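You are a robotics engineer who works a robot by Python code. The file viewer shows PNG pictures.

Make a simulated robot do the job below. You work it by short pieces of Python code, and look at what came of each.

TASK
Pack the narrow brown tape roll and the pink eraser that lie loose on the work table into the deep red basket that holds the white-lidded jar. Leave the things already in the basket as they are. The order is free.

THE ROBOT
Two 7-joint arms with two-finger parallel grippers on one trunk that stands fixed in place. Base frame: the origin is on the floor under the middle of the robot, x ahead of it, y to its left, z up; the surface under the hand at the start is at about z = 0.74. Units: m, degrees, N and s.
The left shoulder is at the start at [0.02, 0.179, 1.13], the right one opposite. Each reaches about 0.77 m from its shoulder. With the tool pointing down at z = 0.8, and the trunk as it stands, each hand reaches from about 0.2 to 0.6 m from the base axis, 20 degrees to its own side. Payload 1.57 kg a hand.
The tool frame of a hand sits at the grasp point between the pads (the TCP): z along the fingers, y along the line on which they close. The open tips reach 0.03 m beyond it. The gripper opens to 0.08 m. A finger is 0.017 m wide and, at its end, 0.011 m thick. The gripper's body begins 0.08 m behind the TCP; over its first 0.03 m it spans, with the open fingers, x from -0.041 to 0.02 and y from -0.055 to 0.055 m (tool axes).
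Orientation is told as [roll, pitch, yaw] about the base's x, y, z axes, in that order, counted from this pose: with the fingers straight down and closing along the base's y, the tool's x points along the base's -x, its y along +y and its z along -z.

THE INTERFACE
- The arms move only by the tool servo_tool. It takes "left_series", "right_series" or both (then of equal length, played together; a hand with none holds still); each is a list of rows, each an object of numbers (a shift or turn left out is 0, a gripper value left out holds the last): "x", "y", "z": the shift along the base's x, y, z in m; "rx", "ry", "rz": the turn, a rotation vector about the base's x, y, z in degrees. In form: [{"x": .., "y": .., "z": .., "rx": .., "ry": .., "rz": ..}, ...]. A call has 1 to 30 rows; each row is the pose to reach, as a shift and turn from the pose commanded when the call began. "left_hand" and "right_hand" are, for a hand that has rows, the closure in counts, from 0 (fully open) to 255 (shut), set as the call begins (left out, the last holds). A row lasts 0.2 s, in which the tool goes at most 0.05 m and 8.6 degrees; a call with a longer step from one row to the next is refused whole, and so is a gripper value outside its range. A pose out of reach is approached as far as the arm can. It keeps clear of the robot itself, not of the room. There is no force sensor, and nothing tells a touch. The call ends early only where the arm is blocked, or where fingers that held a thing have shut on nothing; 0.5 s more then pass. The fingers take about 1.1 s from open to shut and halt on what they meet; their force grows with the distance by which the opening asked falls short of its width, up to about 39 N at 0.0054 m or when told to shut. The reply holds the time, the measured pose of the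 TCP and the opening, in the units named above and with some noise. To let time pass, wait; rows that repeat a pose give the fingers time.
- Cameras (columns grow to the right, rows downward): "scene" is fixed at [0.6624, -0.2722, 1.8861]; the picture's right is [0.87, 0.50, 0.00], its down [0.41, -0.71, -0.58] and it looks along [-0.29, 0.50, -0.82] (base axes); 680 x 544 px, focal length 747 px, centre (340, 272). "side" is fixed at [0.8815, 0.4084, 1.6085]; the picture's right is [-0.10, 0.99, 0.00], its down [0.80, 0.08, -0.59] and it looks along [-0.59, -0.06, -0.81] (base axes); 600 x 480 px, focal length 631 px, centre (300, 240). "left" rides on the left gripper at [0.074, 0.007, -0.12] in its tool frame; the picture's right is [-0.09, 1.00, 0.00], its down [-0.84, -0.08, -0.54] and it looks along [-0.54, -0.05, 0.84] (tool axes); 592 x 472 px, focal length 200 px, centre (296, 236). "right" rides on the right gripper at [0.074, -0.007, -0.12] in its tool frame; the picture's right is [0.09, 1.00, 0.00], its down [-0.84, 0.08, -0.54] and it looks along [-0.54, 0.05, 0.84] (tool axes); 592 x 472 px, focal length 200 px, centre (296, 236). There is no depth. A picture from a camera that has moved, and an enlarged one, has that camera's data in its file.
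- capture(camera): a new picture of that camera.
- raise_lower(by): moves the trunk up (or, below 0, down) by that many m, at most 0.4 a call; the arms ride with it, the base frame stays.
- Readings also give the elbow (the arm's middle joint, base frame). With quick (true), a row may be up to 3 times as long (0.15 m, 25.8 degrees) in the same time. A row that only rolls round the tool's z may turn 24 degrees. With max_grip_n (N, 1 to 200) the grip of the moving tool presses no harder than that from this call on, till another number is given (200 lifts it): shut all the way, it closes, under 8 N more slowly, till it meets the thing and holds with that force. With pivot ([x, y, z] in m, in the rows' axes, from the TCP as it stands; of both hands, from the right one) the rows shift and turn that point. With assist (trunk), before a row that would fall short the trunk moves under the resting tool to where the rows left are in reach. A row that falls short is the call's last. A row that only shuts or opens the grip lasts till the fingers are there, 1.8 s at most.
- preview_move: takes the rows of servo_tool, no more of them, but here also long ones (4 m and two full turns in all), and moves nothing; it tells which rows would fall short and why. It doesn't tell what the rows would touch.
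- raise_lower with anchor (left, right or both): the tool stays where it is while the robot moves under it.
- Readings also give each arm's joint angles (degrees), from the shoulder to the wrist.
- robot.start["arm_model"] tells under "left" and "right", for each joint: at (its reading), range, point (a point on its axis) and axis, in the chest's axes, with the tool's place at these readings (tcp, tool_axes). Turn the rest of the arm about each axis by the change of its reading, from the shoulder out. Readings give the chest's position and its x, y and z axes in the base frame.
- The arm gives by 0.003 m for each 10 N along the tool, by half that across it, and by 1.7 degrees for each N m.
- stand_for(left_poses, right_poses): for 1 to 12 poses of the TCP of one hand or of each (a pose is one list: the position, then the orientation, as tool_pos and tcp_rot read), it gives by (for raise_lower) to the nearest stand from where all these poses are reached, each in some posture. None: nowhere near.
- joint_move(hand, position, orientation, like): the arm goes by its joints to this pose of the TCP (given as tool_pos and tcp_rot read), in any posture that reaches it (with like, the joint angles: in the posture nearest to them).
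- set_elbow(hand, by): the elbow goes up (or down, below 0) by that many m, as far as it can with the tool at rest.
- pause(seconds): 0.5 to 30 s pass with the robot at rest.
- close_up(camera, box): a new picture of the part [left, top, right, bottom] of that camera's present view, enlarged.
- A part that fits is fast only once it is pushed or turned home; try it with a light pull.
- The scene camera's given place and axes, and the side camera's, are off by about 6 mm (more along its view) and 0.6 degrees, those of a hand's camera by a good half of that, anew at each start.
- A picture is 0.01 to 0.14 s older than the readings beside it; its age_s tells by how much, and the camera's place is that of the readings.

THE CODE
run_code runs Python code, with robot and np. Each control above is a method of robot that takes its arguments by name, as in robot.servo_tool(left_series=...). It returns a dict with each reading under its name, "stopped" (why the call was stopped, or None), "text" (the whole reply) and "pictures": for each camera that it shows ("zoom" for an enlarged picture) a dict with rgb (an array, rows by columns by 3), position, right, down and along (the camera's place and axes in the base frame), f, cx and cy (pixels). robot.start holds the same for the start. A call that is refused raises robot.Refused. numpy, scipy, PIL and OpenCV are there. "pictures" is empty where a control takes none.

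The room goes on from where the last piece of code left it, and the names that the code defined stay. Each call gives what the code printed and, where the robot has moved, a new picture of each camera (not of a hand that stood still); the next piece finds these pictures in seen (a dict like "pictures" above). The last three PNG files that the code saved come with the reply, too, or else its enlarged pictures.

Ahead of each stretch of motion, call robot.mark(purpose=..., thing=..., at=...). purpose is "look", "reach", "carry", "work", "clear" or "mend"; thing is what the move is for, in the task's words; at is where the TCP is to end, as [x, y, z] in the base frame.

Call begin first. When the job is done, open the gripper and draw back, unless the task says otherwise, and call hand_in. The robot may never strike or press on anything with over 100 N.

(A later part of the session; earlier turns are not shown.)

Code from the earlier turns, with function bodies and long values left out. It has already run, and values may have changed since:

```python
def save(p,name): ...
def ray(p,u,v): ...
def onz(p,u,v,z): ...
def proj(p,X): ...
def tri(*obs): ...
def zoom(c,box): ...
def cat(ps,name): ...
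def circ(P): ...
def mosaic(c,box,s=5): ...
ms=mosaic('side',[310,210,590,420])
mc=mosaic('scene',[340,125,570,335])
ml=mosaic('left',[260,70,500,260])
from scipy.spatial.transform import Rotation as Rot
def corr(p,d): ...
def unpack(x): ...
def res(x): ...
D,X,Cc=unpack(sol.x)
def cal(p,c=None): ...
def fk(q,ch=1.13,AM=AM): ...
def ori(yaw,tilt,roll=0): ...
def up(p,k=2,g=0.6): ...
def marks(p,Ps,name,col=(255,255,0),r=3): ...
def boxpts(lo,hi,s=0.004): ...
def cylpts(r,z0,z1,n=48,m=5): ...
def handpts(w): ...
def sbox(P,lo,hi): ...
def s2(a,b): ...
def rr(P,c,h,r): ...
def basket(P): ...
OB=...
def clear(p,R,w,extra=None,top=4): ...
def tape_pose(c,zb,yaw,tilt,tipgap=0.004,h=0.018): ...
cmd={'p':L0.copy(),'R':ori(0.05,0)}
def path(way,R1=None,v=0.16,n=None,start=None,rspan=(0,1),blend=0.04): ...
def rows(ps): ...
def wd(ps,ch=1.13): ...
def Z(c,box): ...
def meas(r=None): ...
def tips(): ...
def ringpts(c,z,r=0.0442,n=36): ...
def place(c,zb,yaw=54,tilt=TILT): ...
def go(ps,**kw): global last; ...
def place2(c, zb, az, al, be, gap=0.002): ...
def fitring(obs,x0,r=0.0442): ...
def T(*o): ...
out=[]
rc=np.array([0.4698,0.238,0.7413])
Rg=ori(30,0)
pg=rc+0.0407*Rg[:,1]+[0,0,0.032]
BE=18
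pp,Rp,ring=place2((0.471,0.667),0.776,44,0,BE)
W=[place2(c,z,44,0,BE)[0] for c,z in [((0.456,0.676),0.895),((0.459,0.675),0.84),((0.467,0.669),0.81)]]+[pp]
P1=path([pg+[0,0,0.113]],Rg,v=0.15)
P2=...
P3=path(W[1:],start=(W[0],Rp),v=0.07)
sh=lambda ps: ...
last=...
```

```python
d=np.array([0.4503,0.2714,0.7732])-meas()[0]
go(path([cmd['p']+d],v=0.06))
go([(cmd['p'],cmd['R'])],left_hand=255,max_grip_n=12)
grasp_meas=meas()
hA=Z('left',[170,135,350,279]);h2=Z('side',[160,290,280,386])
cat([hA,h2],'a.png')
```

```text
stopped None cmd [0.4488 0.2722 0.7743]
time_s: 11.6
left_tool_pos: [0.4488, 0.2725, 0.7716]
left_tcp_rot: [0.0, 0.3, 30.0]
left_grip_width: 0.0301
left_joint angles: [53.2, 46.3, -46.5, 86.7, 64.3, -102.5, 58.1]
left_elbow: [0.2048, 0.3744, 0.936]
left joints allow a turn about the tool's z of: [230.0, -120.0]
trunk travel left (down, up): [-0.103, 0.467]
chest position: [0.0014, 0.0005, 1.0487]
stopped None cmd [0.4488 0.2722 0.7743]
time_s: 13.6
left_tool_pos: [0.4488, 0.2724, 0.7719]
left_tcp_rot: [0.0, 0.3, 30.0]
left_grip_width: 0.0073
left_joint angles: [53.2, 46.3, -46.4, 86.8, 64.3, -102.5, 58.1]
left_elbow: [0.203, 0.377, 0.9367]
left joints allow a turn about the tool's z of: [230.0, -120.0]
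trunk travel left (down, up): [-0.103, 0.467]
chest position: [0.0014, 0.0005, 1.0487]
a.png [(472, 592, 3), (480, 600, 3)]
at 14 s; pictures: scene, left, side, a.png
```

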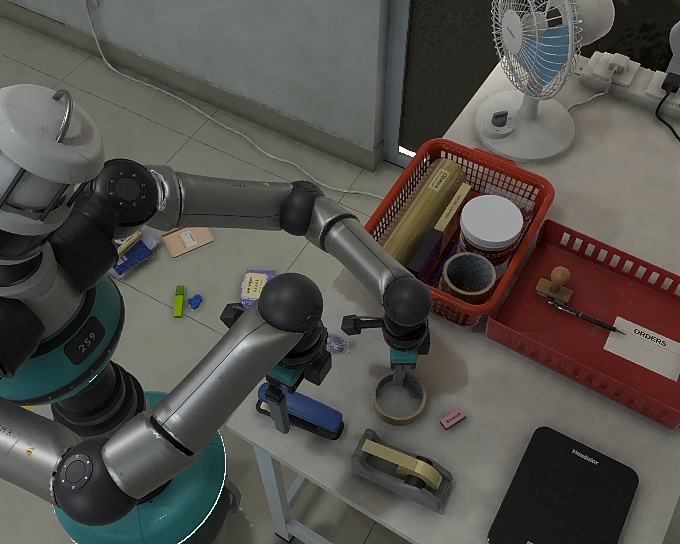

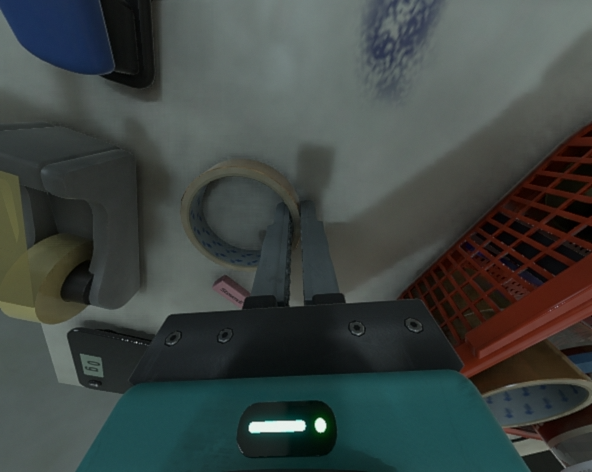

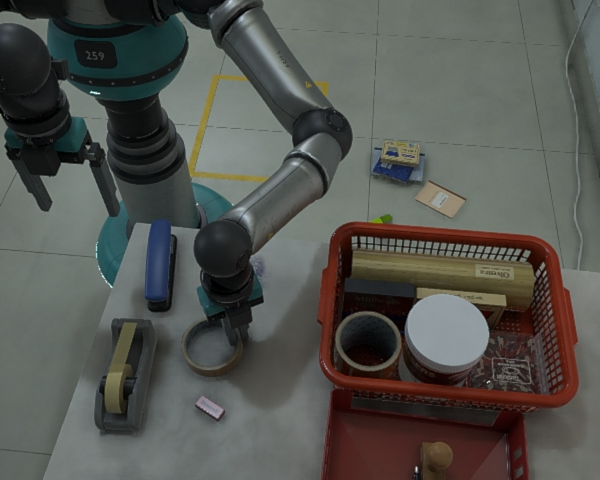

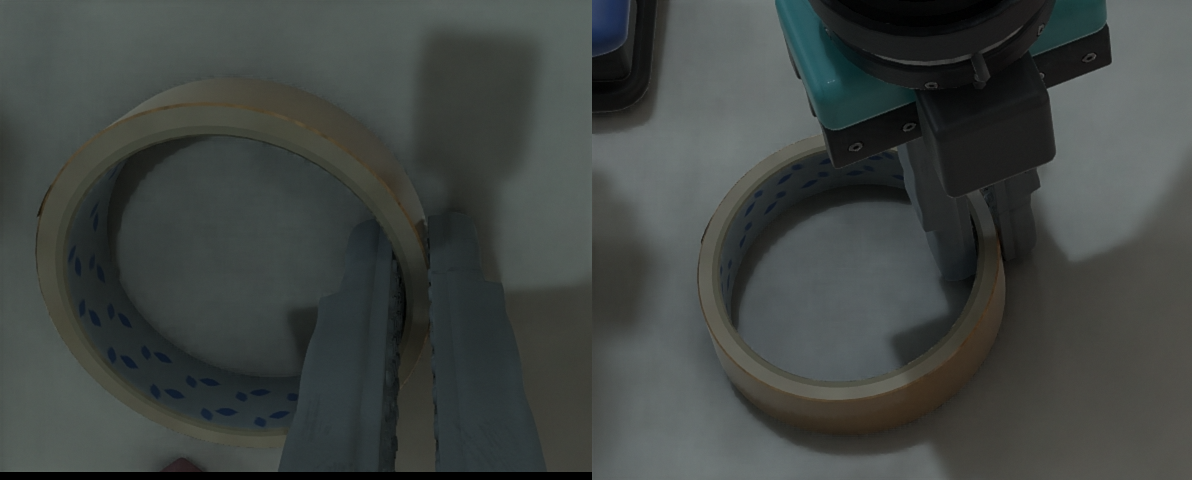

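```python
cmd['p'][2]=0.7721
robot.mark(purpose='carry',thing='narrow brown tape roll',at=[float(a) for a in pp])
go(path([cmd['p']+[0,0,0.055]],v=0.07))
hB=Z('left',[170,135,350,279]);h2=Z('side',[160,270,280,366])
cat([hA,hB],'a.png');save(h2,'b.png')
```

```text
stopped None cmd [0.4488 0.2722 0.8271]
time_s: 15.3
left_tool_pos: [0.4502, 0.2726, 0.8269]
left_tcp_rot: [0.0, 0.3, 30.0]
left_grip_width: 0.007
left_joint angles: [64.0, 49.3, -53.1, 88.5, 72.6, -105.6, 61.4]
left_elbow: [0.2112, 0.3853, 0.9718]
left joints allow a turn about the tool's z of: [230.0, -110.0]
trunk travel left (down, up): [-0.103, 0.467]
chest position: [0.0002, 0.0002, 1.0476]
a.png [(472, 592, 3), (472, 592, 3)]
at 15 s; pictures: scene, left, side, a.png, b.png
```

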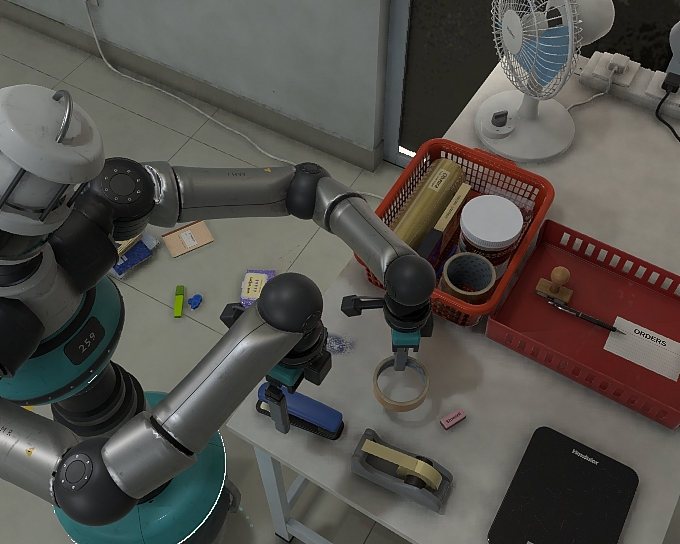

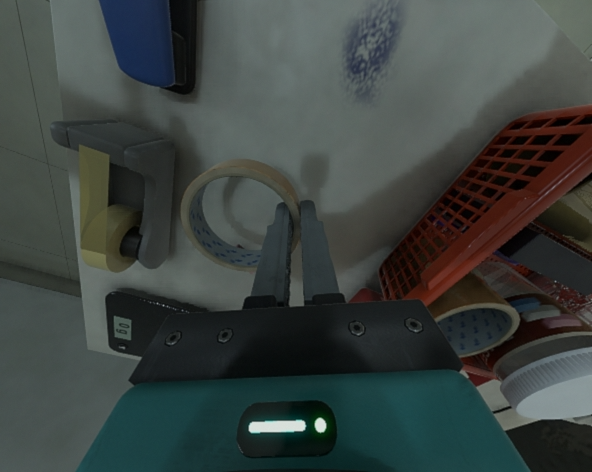

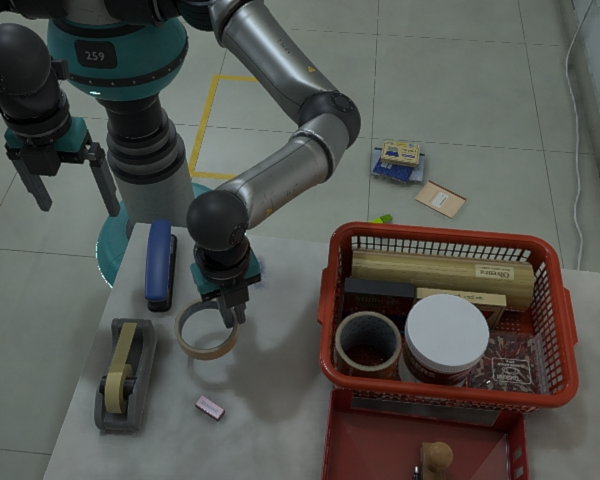

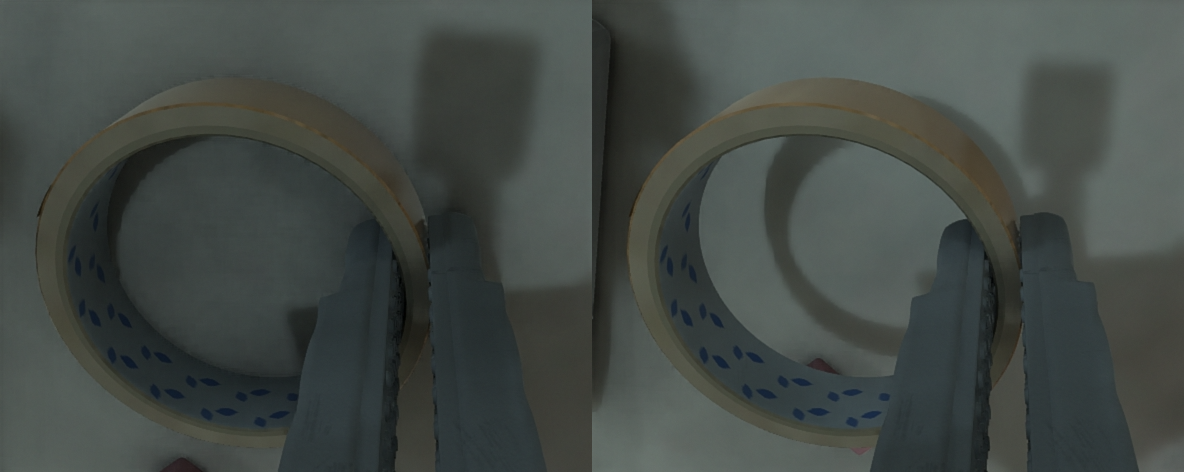

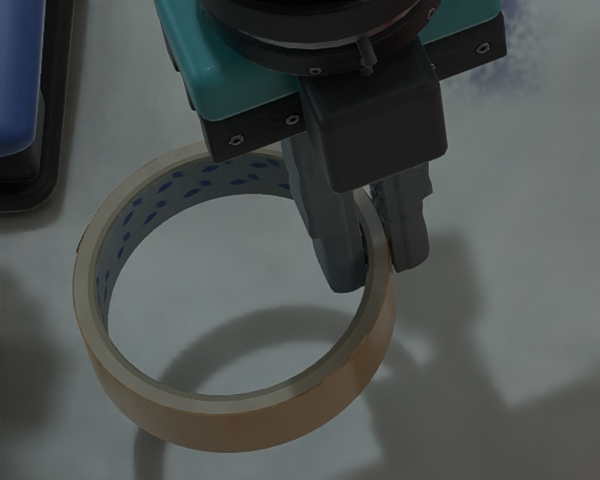

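```python
pp,Rp,ring=place2((0.471,0.667),0.779,44,0,BE,gap=0.001)
hov=place2((0.456,0.675),0.892,44,0,BE,gap=0.001)[0]
P2=path([[0.445,0.30,0.905],[0.43,0.42,0.943],hov+[0,-0.005,0.02],hov],Rp,v=0.14,rspan=(0.05,0.95),blend=0.05)
print(len(P2),min(clear(p,R,0.008,ring)[0] for p,R in P2),max(wd(P2,1.048)))
t=robot.preview_move(left_series=rows(P2+[(pp,Rp)]))['text'];print(t)
if t.startswith('every'):
    go(P2)
    hC=Z('left',[170,135,350,279]);cat([hB,hC],'a.png')
```

```text
22 (24.8, 'load', 'jar') 0.551
every row is in reach
stopped None cmd [0.4197 0.64   0.9226]
time_s: 20.0
left_tool_pos: [0.4204, 0.6394, 0.9217]
left_tcp_rot: [-18.0, 0.1, 134.1]
left_grip_width: 0.007
left_joint angles: [85.9, 64.4, -53.9, 36.4, 58.6, -89.3, 100.8]
left_elbow: [0.1678, 0.432, 1.056]
left joints allow a turn about the tool's z of: [270.0, -70.0]
trunk travel left (down, up): [-0.103, 0.467]
chest position: [-0.0001, -0.0001, 1.0497]
a.png [(472, 592, 3), (472, 592, 3)]
at 20 s; pictures: scene, left, side, a.png
```

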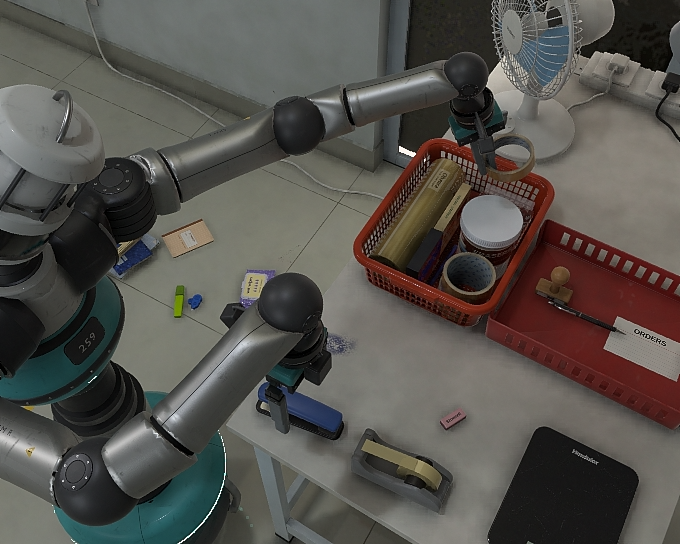

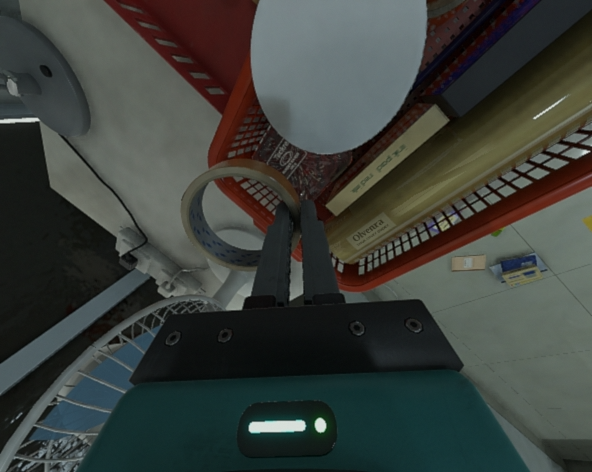

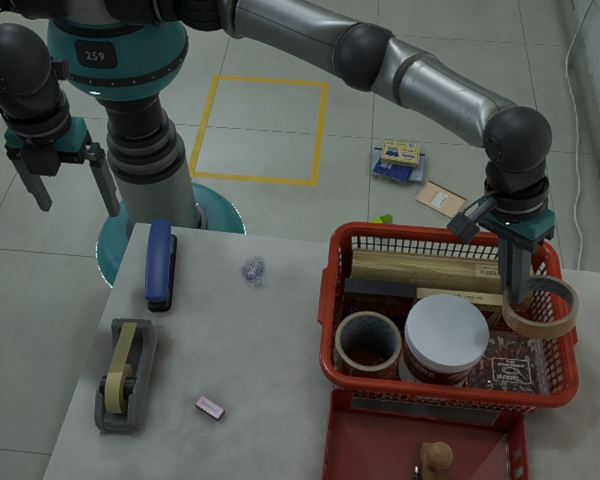

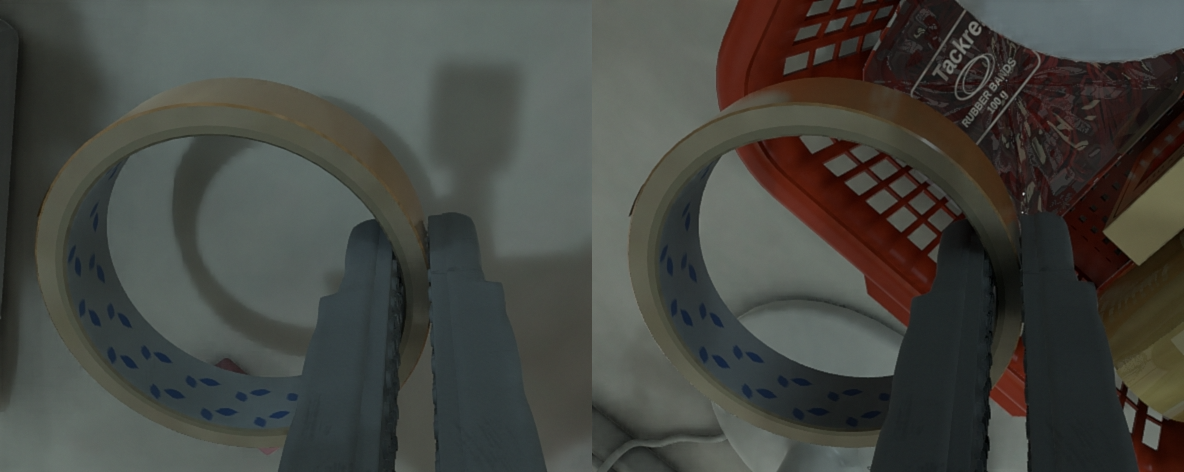

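```python
def overlay(lbox=[170,40,470,280],sbox=[420,240,600,384],cbox=[425,100,575,220]):
    p,R,w=meas()
    rg=ring.reshape(48,5,3)[:,[0,4]].reshape(-1,3)@R.T+p
    M=tips()+list(rg)+ringpts((0.4727,0.5632),0.8769,0.0522)+[X[k] for k in('I1','I2','I3','I4','bag','L1','L2','L3','L4','flap1','flap2')]
    o=[up(Z('left',lbox),2,0.7),up(Z('side',sbox),2,0.7),up(Z('scene',cbox),2,0.7)]
    for q,n in zip(o,'abc'): marks(q,M,n+'.png',r=2)
    return o
o1=overlay()
```

```text
at 20 s; pictures: a.png, b.png, c.png
```

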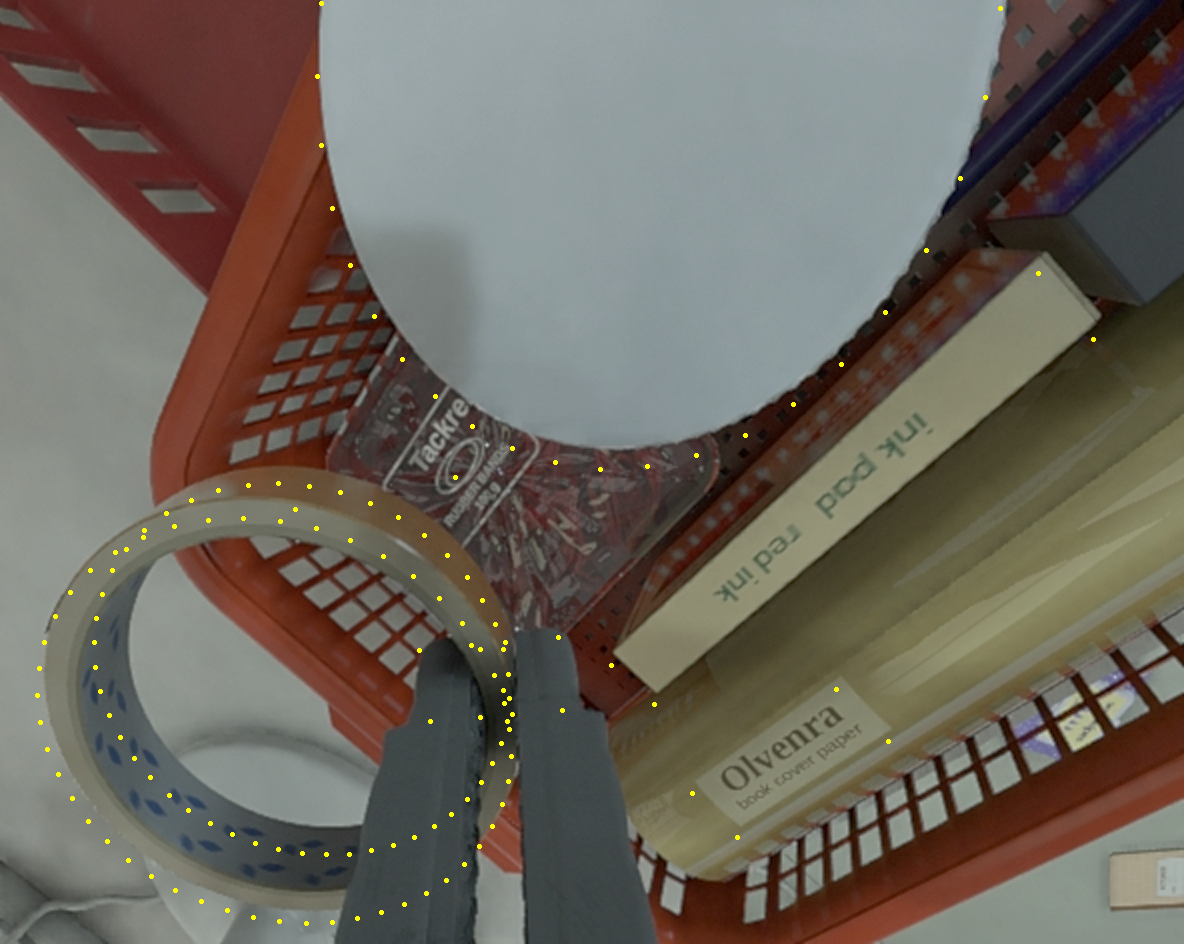

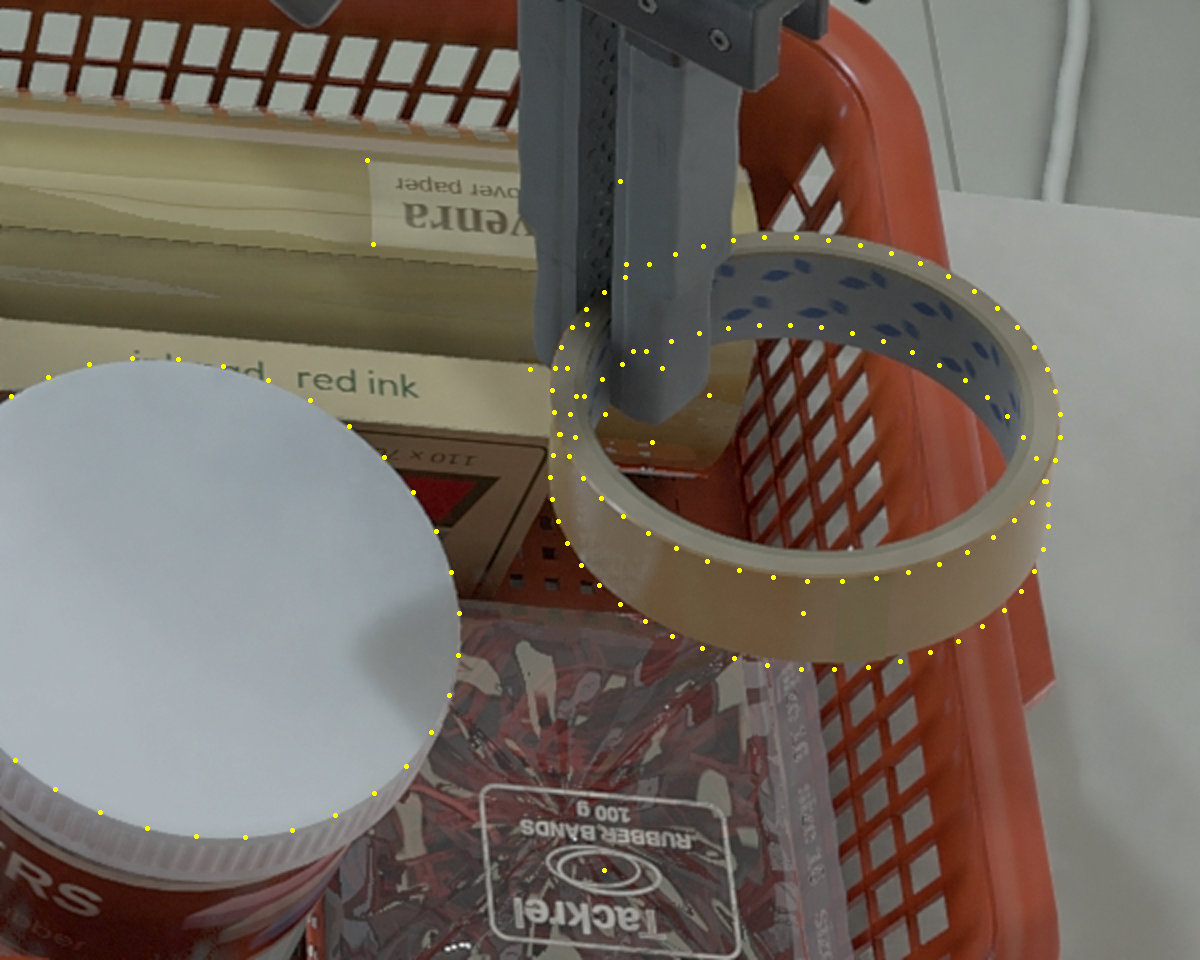

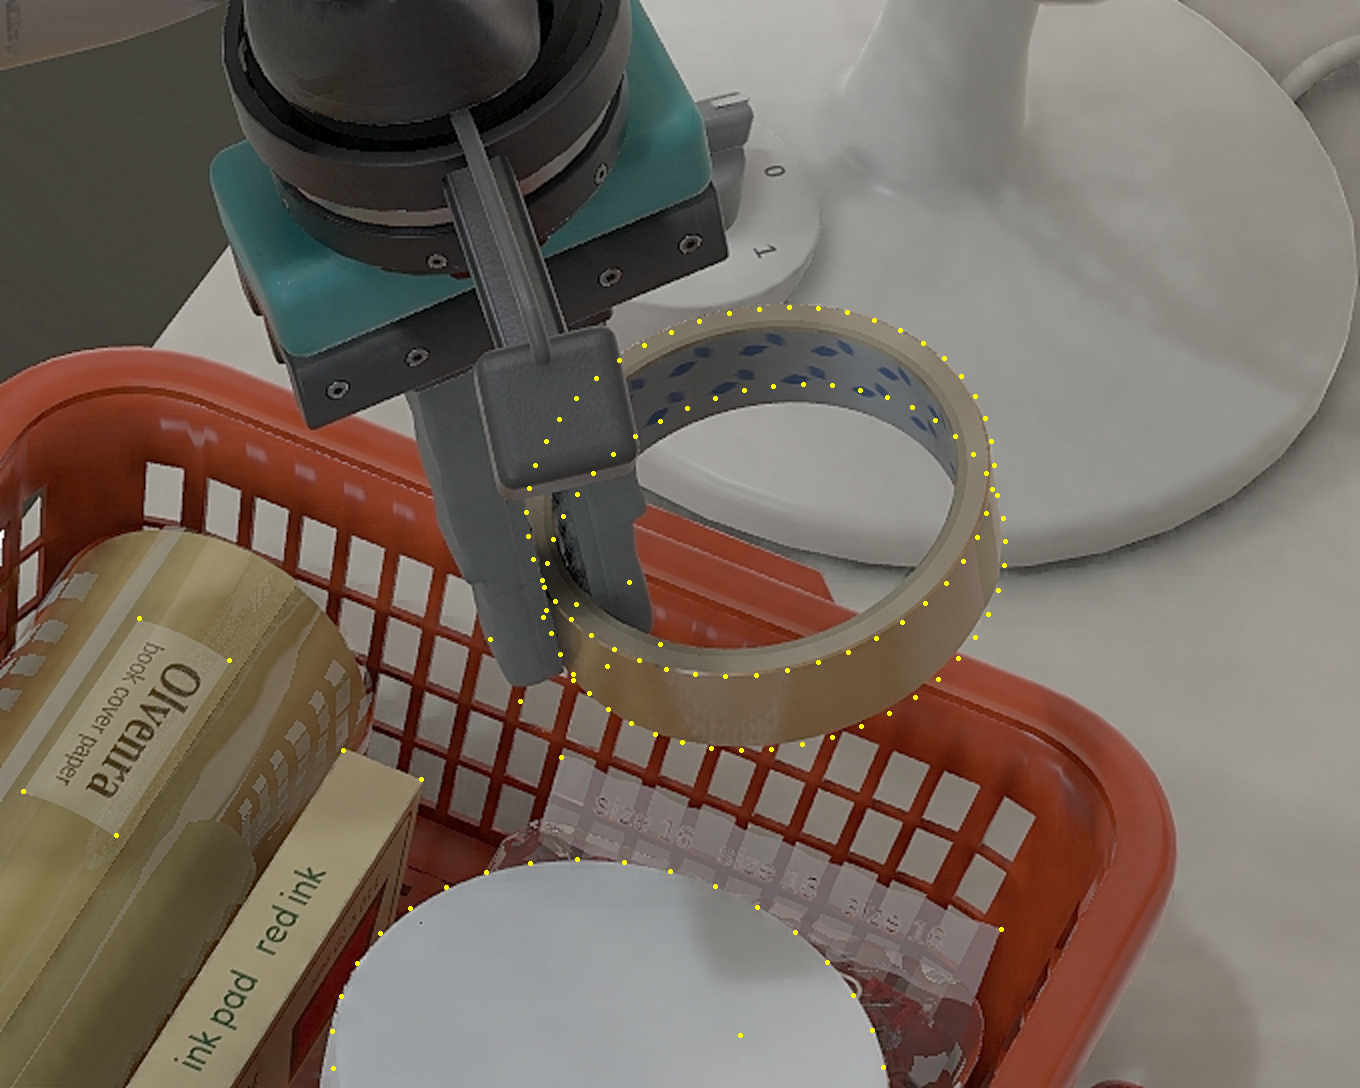

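```python
pp,Rp,ring=place2((0.4705,0.6675),0.7785,44,0,BE,gap=0.001)
W=[place2(c,z,44,0,BE,gap=0.001)[0] for c,z in [((0.459,0.675),0.84),((0.467,0.6695),0.81)]]+[pp]
P3=path(W,v=0.07)
print(min(clear(p,R,0.008,ring)[0] for p,R in P3),clear(pp,Rp,0.019))
go(P3)
o2=overlay(cbox=[420,135,570,255])
print(clear(*meas()[:2],0.019,ring))
```

```text
(5.3, 'load', 'jar') [(5.8, 'fing', 'ink'), (6.9, 'body', 'jar'), (11.6, 'fing', 'jar'), (29.8, 'cam', 'jar')]
stopped None cmd [0.4342 0.6325 0.8091]
time_s: 22.6
left_tool_pos: [0.4359, 0.6314, 0.8106]
left_tcp_rot: [-18.0, 0.1, 134.1]
left_grip_width: 0.007
left_joint angles: [68.0, 62.1, -51.1, 35.2, 64.3, -74.9, 103.7]
left_elbow: [0.1722, 0.426, 1.0075]
left joints allow a turn about the tool's z of: [270.0, -70.0]
trunk travel left (down, up): [-0.103, 0.467]
chest position: [-0.0, -0.0002, 1.0497]
[(4.2, 'load', 'jar'), (6.5, 'body', 'jar'), (8.0, 'fing', 'ink'), (9.9, 'fing', 'jar')]
at 23 s; pictures: scene, left, side, a.png, b.png, c.png
```

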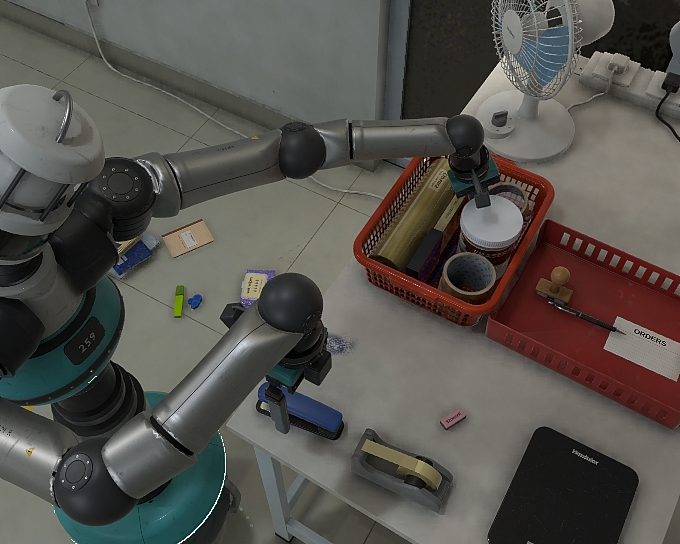

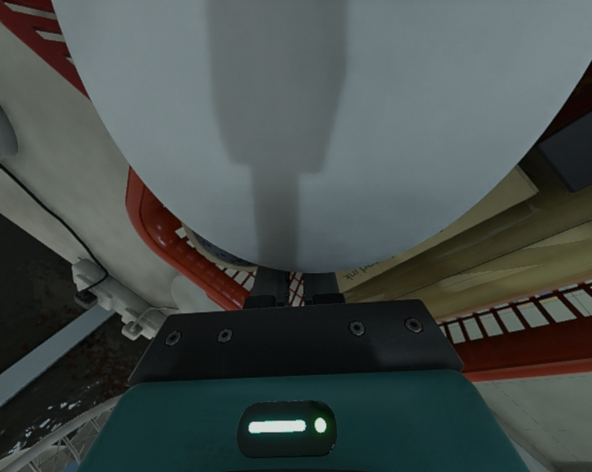

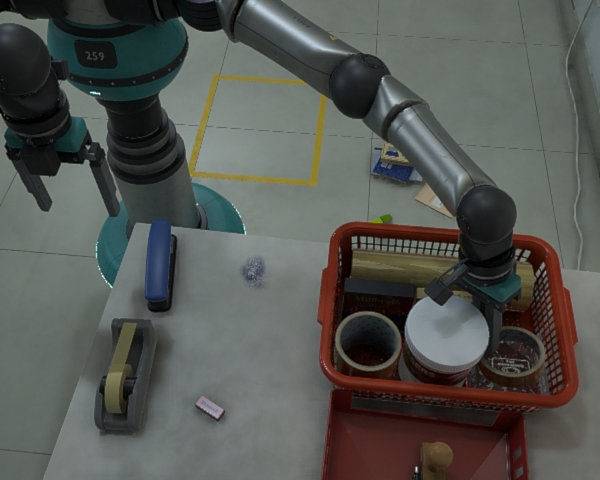

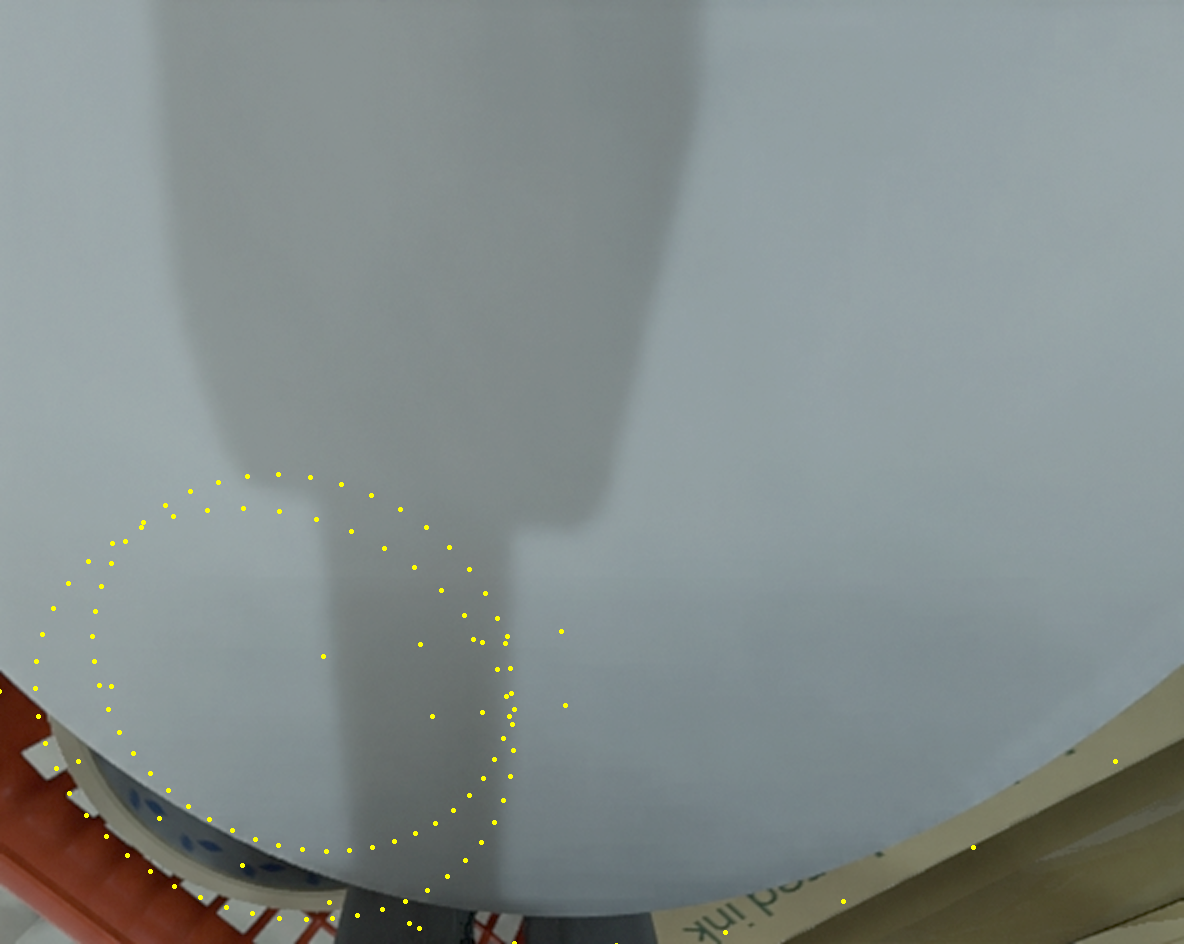

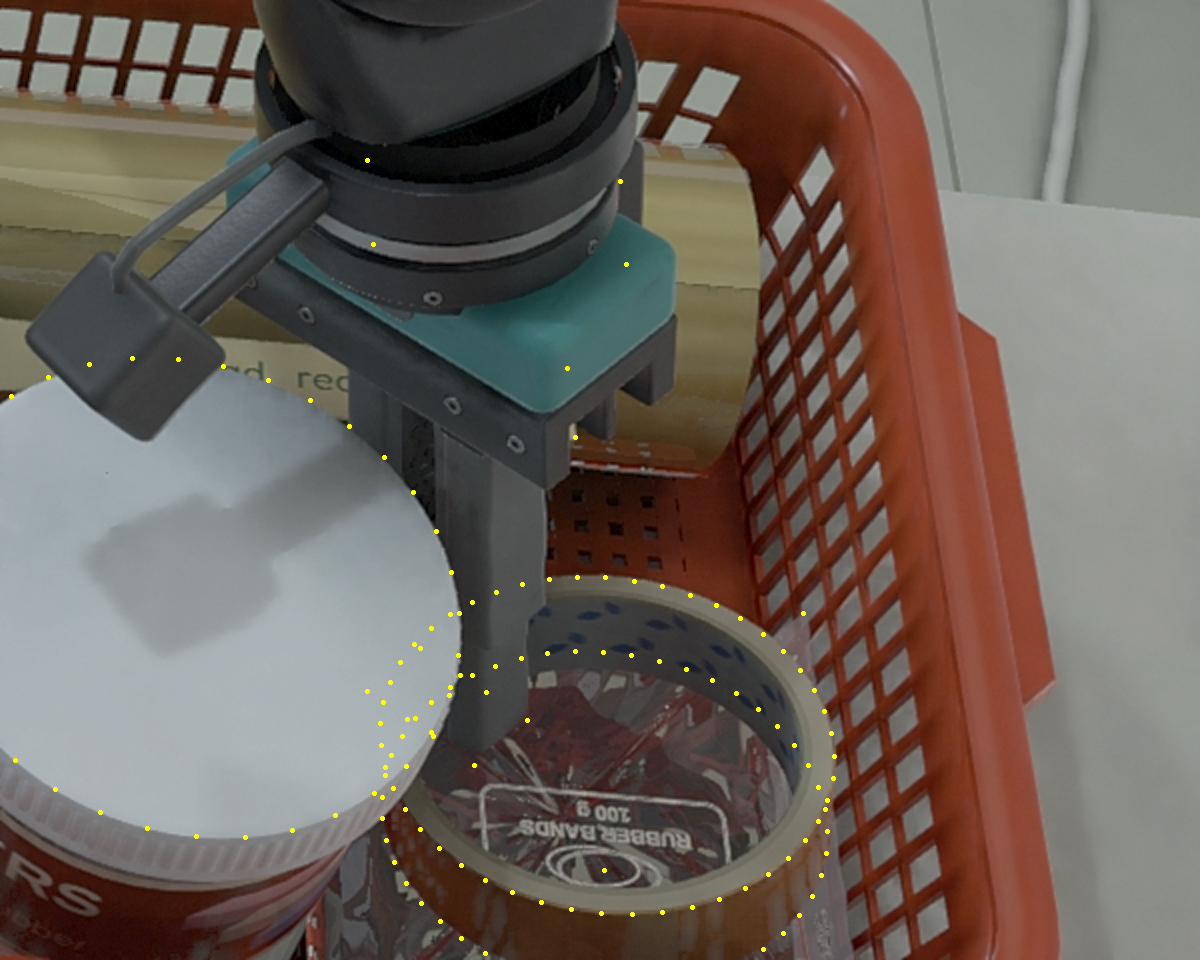

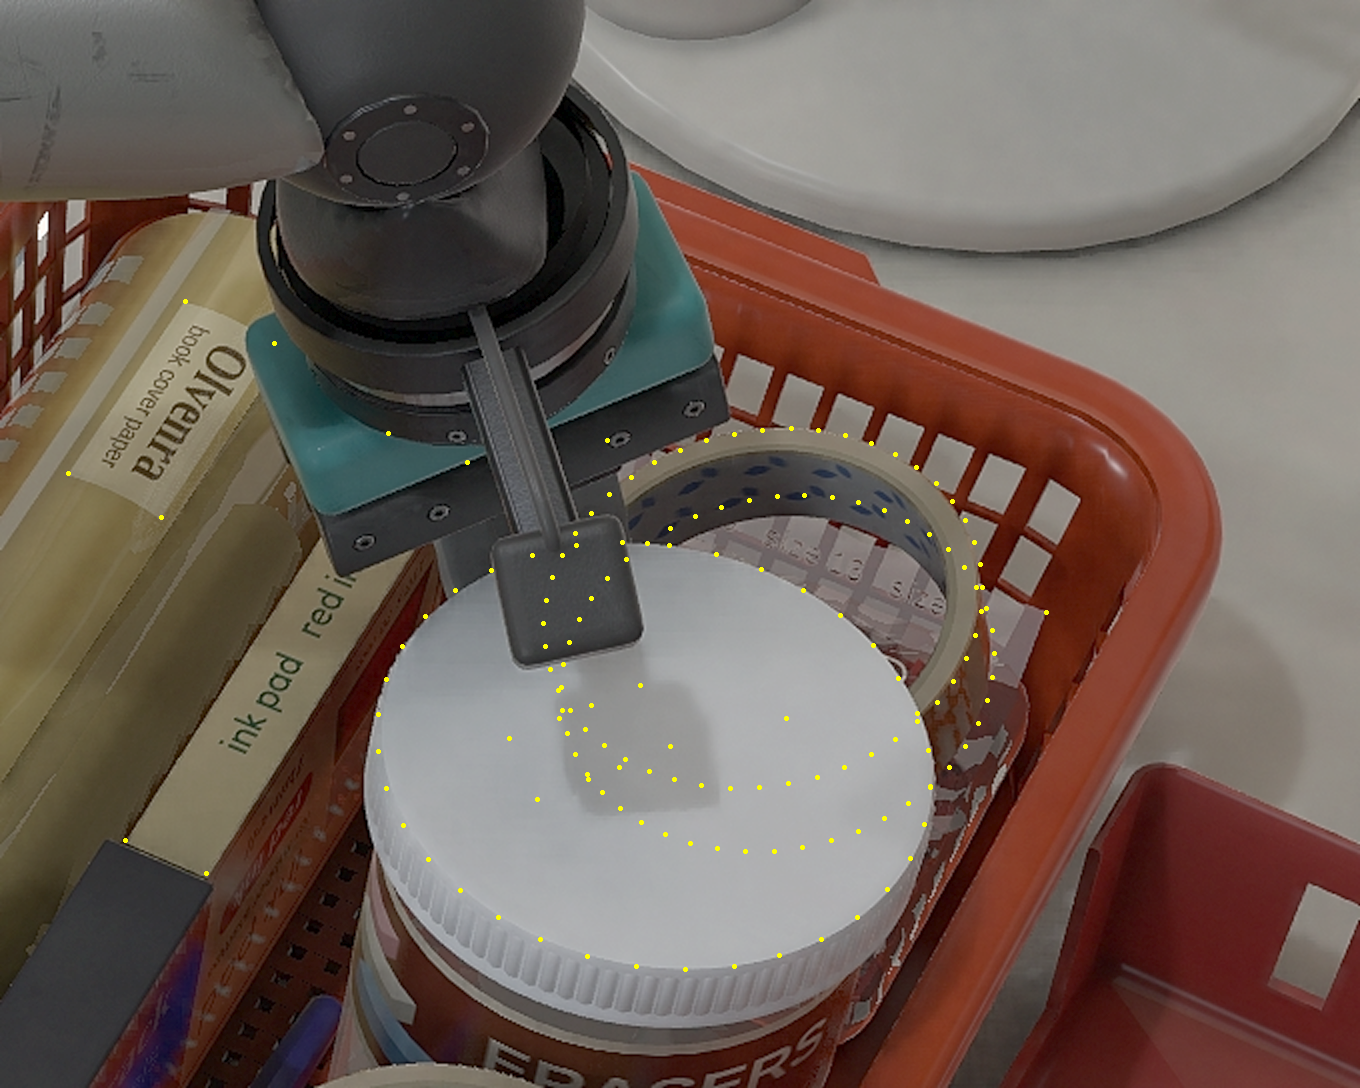

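```python
robot.mark(purpose='clear',thing='narrow brown tape roll',at=[0.425,0.628,0.935])
go([(cmd['p'],cmd['R'])],left_hand=191)
q1=up(Z('side',[440,290,590,410]),2,0.7);q2=up(Z('scene',[420,135,570,255]),2,0.7)
M=tips()+ringpts((0.472,0.6665),0.7985)
marks(q1,M,'a.png',r=2);marks(q2,M,'b.png',r=2)
```

```text
stopped None cmd [0.4342 0.6325 0.8091]
time_s: 23.1
left_tool_pos: [0.436, 0.6314, 0.8106]
left_tcp_rot: [-18.0, 0.1, 134.1]
left_grip_width: 0.0197
left_joint angles: [68.1, 62.0, -51.1, 35.2, 64.3, -74.9, 103.6]
left_elbow: [0.1722, 0.426, 1.0075]
left joints allow a turn about the tool's z of: [270.0, -70.0]
trunk travel left (down, up): [-0.103, 0.467]
chest position: [-0.0, -0.0002, 1.0497]
at 23 s; pictures: scene, left, side, a.png, b.png
```

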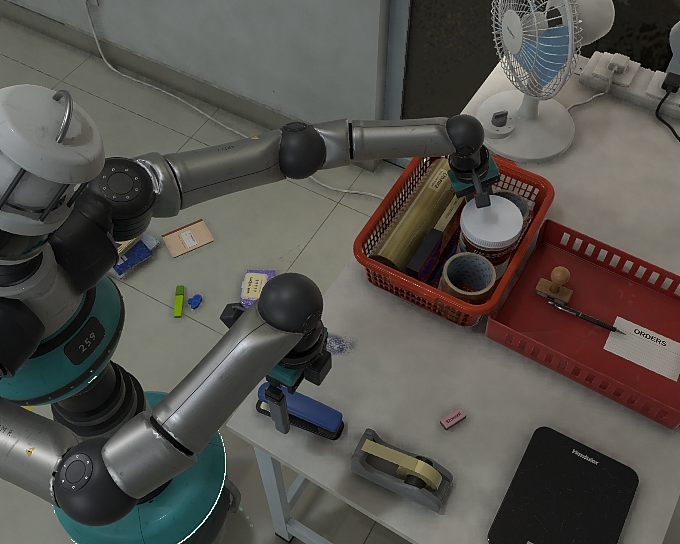

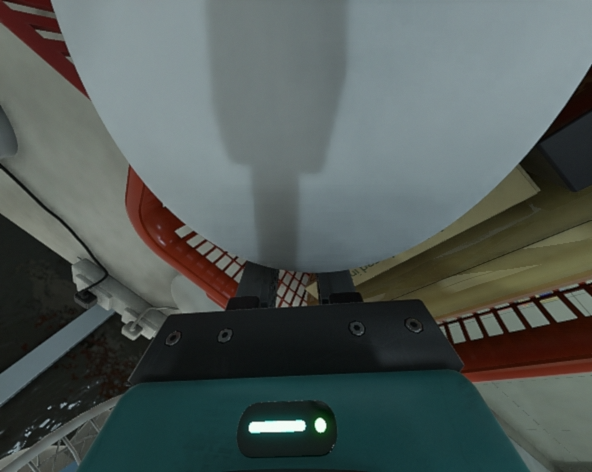

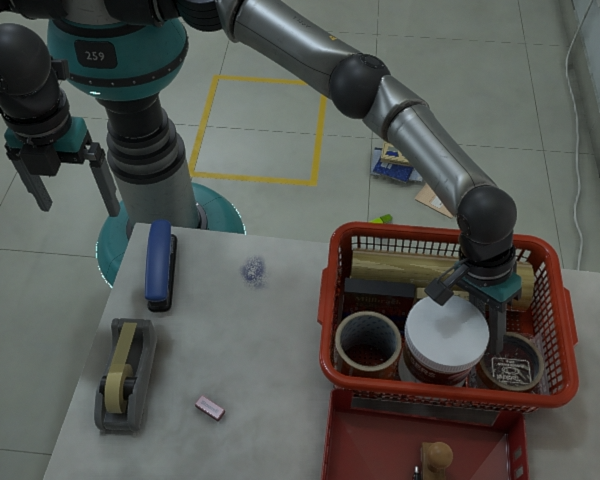

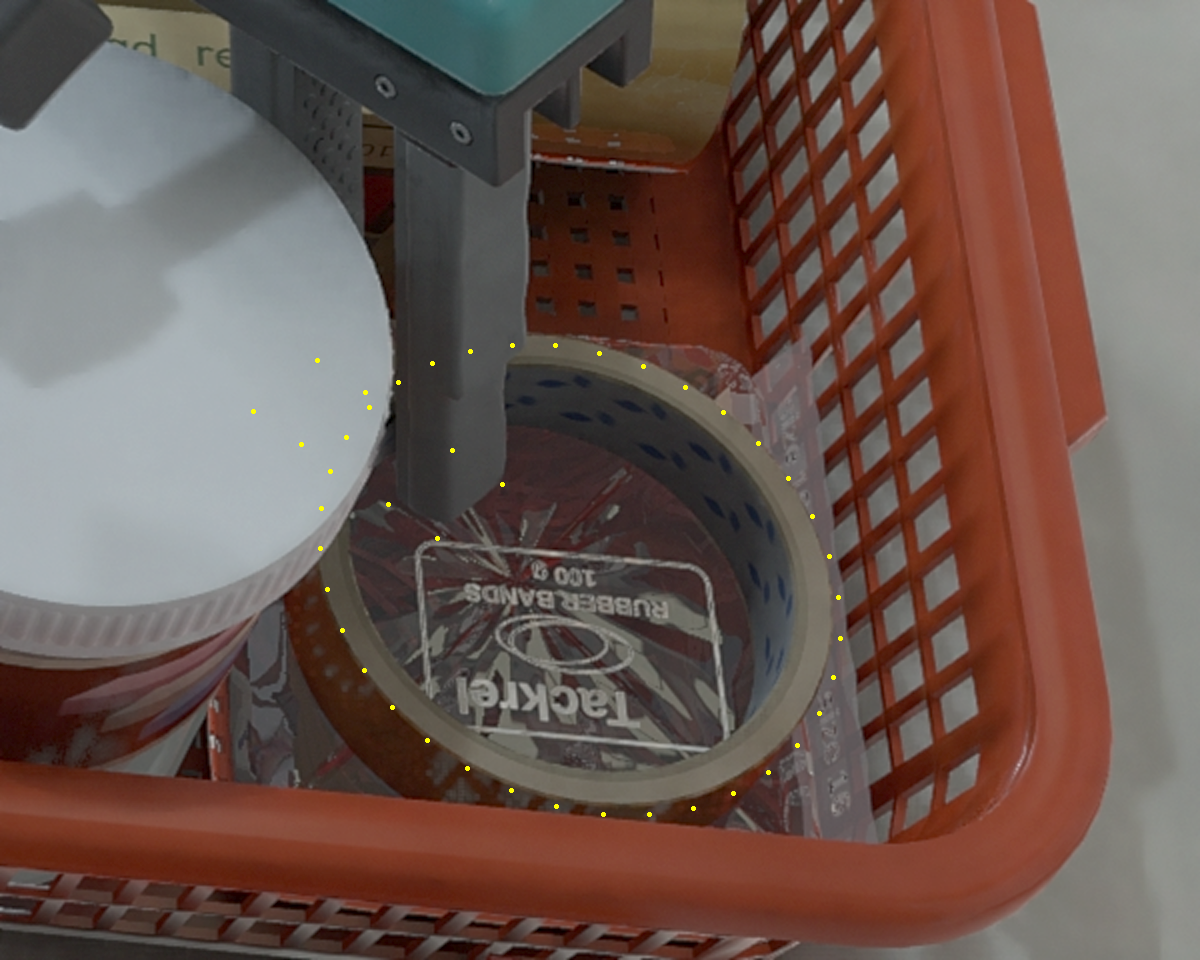

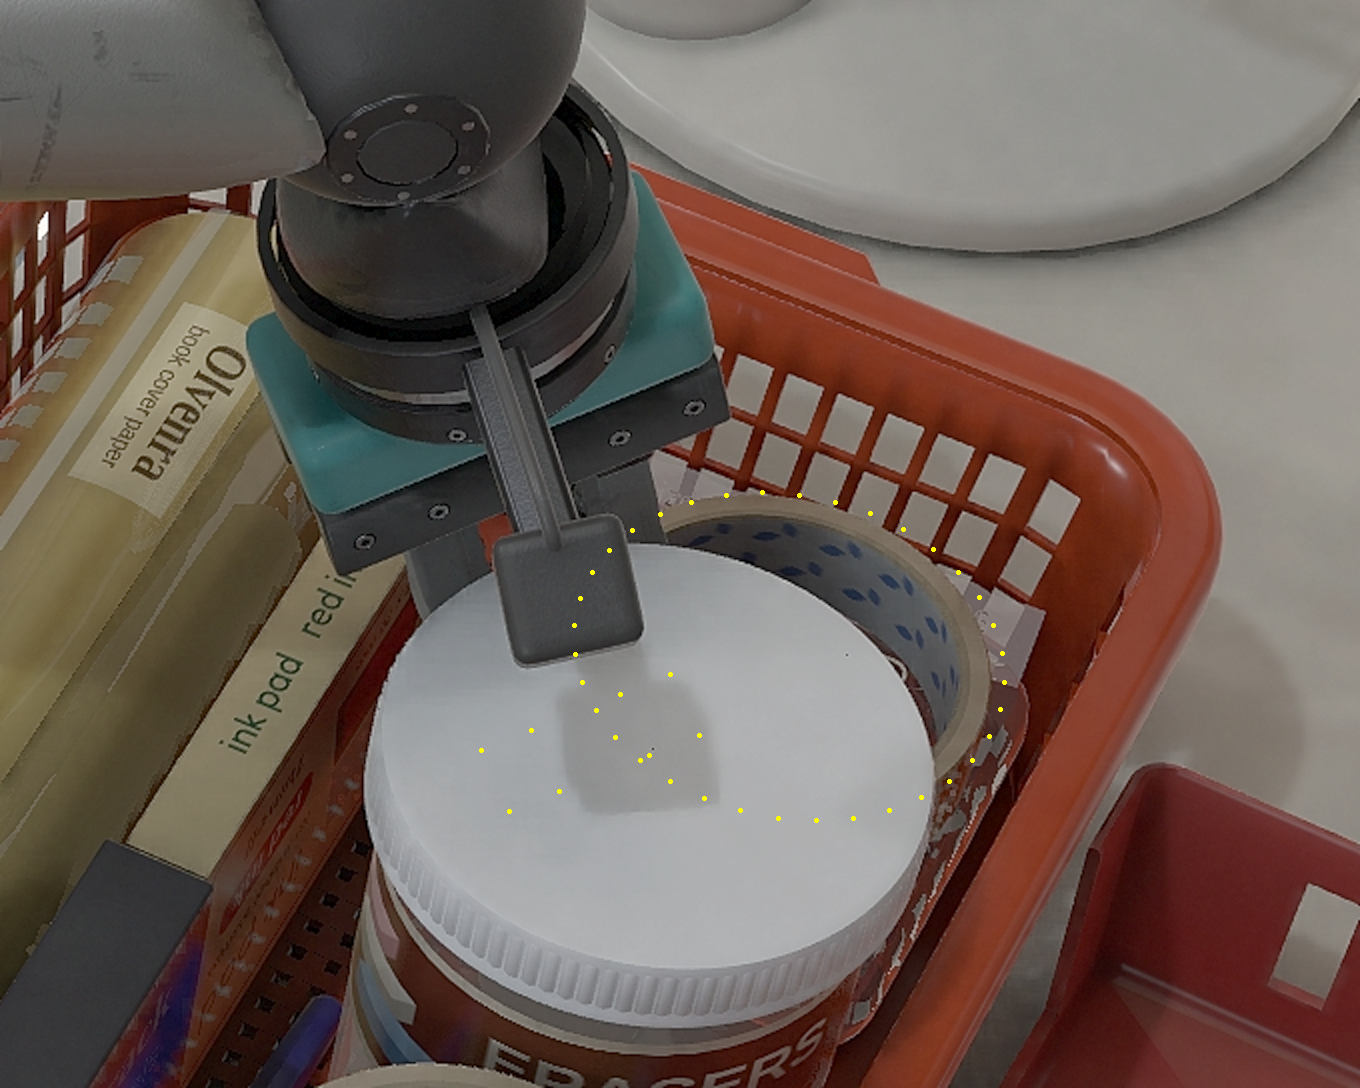

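```python
e1=Z('side',[160,368,260,448]);e2=Z('scene',[397,372,510,462])
E=np.array([X[k] for k in('E1','E2','E3','E4')]);ec0=E.mean(0);dv=(E[3]-E[0]+E[2]-E[1])/2;eyaw=np.degrees(np.arctan2(dv[1],dv[0]));print(ec0,eyaw,np.linalg.norm(dv))
def erpts(c,yaw,z0,L=0.042,Wd=0.018,H=0.010):
    R=Rot.from_euler('z',yaw,degrees=True).as_matrix();return [R@[a*L/2,b*Wd/2,h]+[c[0],c[1],z0] for a in(-1,1) for b in(-1,1) for h in(0,H)]
marks(up(e1,2,0.8),erpts(ec0,eyaw,0.7405),'a.png',r=2);marks(up(e2,2,0.8),erpts(ec0,eyaw,0.7405),'b.png',r=2)
def epose(c,z0,yaw,tilt,gap=0.0015):
    R=ori(yaw,tilt);cen=np.array([c[0],c[1],z0+0.005]);tz=gap+0.0085*np.sin(np.radians(tilt))
    p=cen+R[:,2]*(0.005-tz)/np.cos(np.radians(tilt))-0.03*R[:,2]
    return p,R,(boxpts([-.021,-.009,-.005],[.021,.009,.005])@ori(yaw,0).T+cen-p)@R
out=[]
for yaw in(35,45,50,55,63,75,90):
  for tilt in(0,3,5):
    for dx in(-0.003,0,0.003):
      for dy in(-0.006,-0.003,0,0.003):
        p,R,eg=epose((0.481+dx,0.4637+dy),0.744,yaw,tilt)
        c=clear(p,R,0.025,eg);out.append((c[0][0],yaw,tilt,dx,dy,wd([(p,R)],1.05)[0],c))
for o in sorted(out,reverse=True)[:10]:print(o)
w1=up(Z('side',[318,300,418,380]),1,0.45);w2=up(Z('scene',[412,232,525,322]),1,0.45);cat([w1,w2],'c.png')
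```

```text
[0.56140057 0.25254604 0.74930999] 62.89783535735899 0.039708551776050226
(8.0, 90, 0, 0, -0.003, 0.544, [(8.0, 'body', 'jar'), (8.6, 'fing', 'wide'), (12.4, 'load', 'wide'), (13.8, 'load', 'basket')])
(8.0, 50, 0, -0.003, -0.003, 0.542, [(8.0, 'fing', 'wide'), (8.3, 'body', 'jar'), (11.1, 'load', 'wide'), (12.9, 'fing', 'basket')])
(7.8, 90, 3, 0, 0.003, 0.541, [(7.8, 'body', 'jar'), (8.8, 'fing', 'wide'), (12.4, 'load', 'wide'), (14.7, 'body', 'wide')])
(7.7, 90, 3, 0, 0, 0.539, [(7.7, 'fing', 'wide'), (10.8, 'body', 'jar'), (14.7, 'body', 'wide'), (15.2, 'load', 'wide')])
(7.7, 55, 3, 0, 0, 0.534, [(7.7, 'fing', 'wide'), (9.1, 'body', 'jar'), (14.7, 'body', 'wide'), (15.2, 'load', 'wide')])
(7.7, 50, 3, 0, 0, 0.534, [(7.7, 'fing', 'wide'), (9.9, 'body', 'jar'), (14.7, 'body', 'wide'), (15.1, 'fing', 'basket')])
(7.6, 75, 3, 0, 0, 0.537, [(7.6, 'body', 'jar'), (7.7, 'fing', 'wide'), (14.7, 'body', 'wide'), (15.2, 'load', 'basket')])
(7.6, 63, 3, 0, 0, 0.535, [(7.6, 'body', 'jar'), (7.7, 'fing', 'wide'), (14.7, 'body', 'wide'), (15.0, 'load', 'basket')])
(7.6, 55, 0, 0, -0.003, 0.544, [(7.6, 'fing', 'wide'), (8.3, 'body', 'jar'), (12.2, 'load', 'wide'), (12.4, 'load', 'basket')])
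(7.5, 90, 0, 0, -0.006, 0.543, [(7.5, 'fing', 'wide'), (9.5, 'load', 'wide'), (10.8, 'load', 'basket'), (11.0, 'body', 'jar')])
c.png [(480, 600, 3), (544, 680, 3)]
at 23 s; pictures: a.png, b.png, c.png
```

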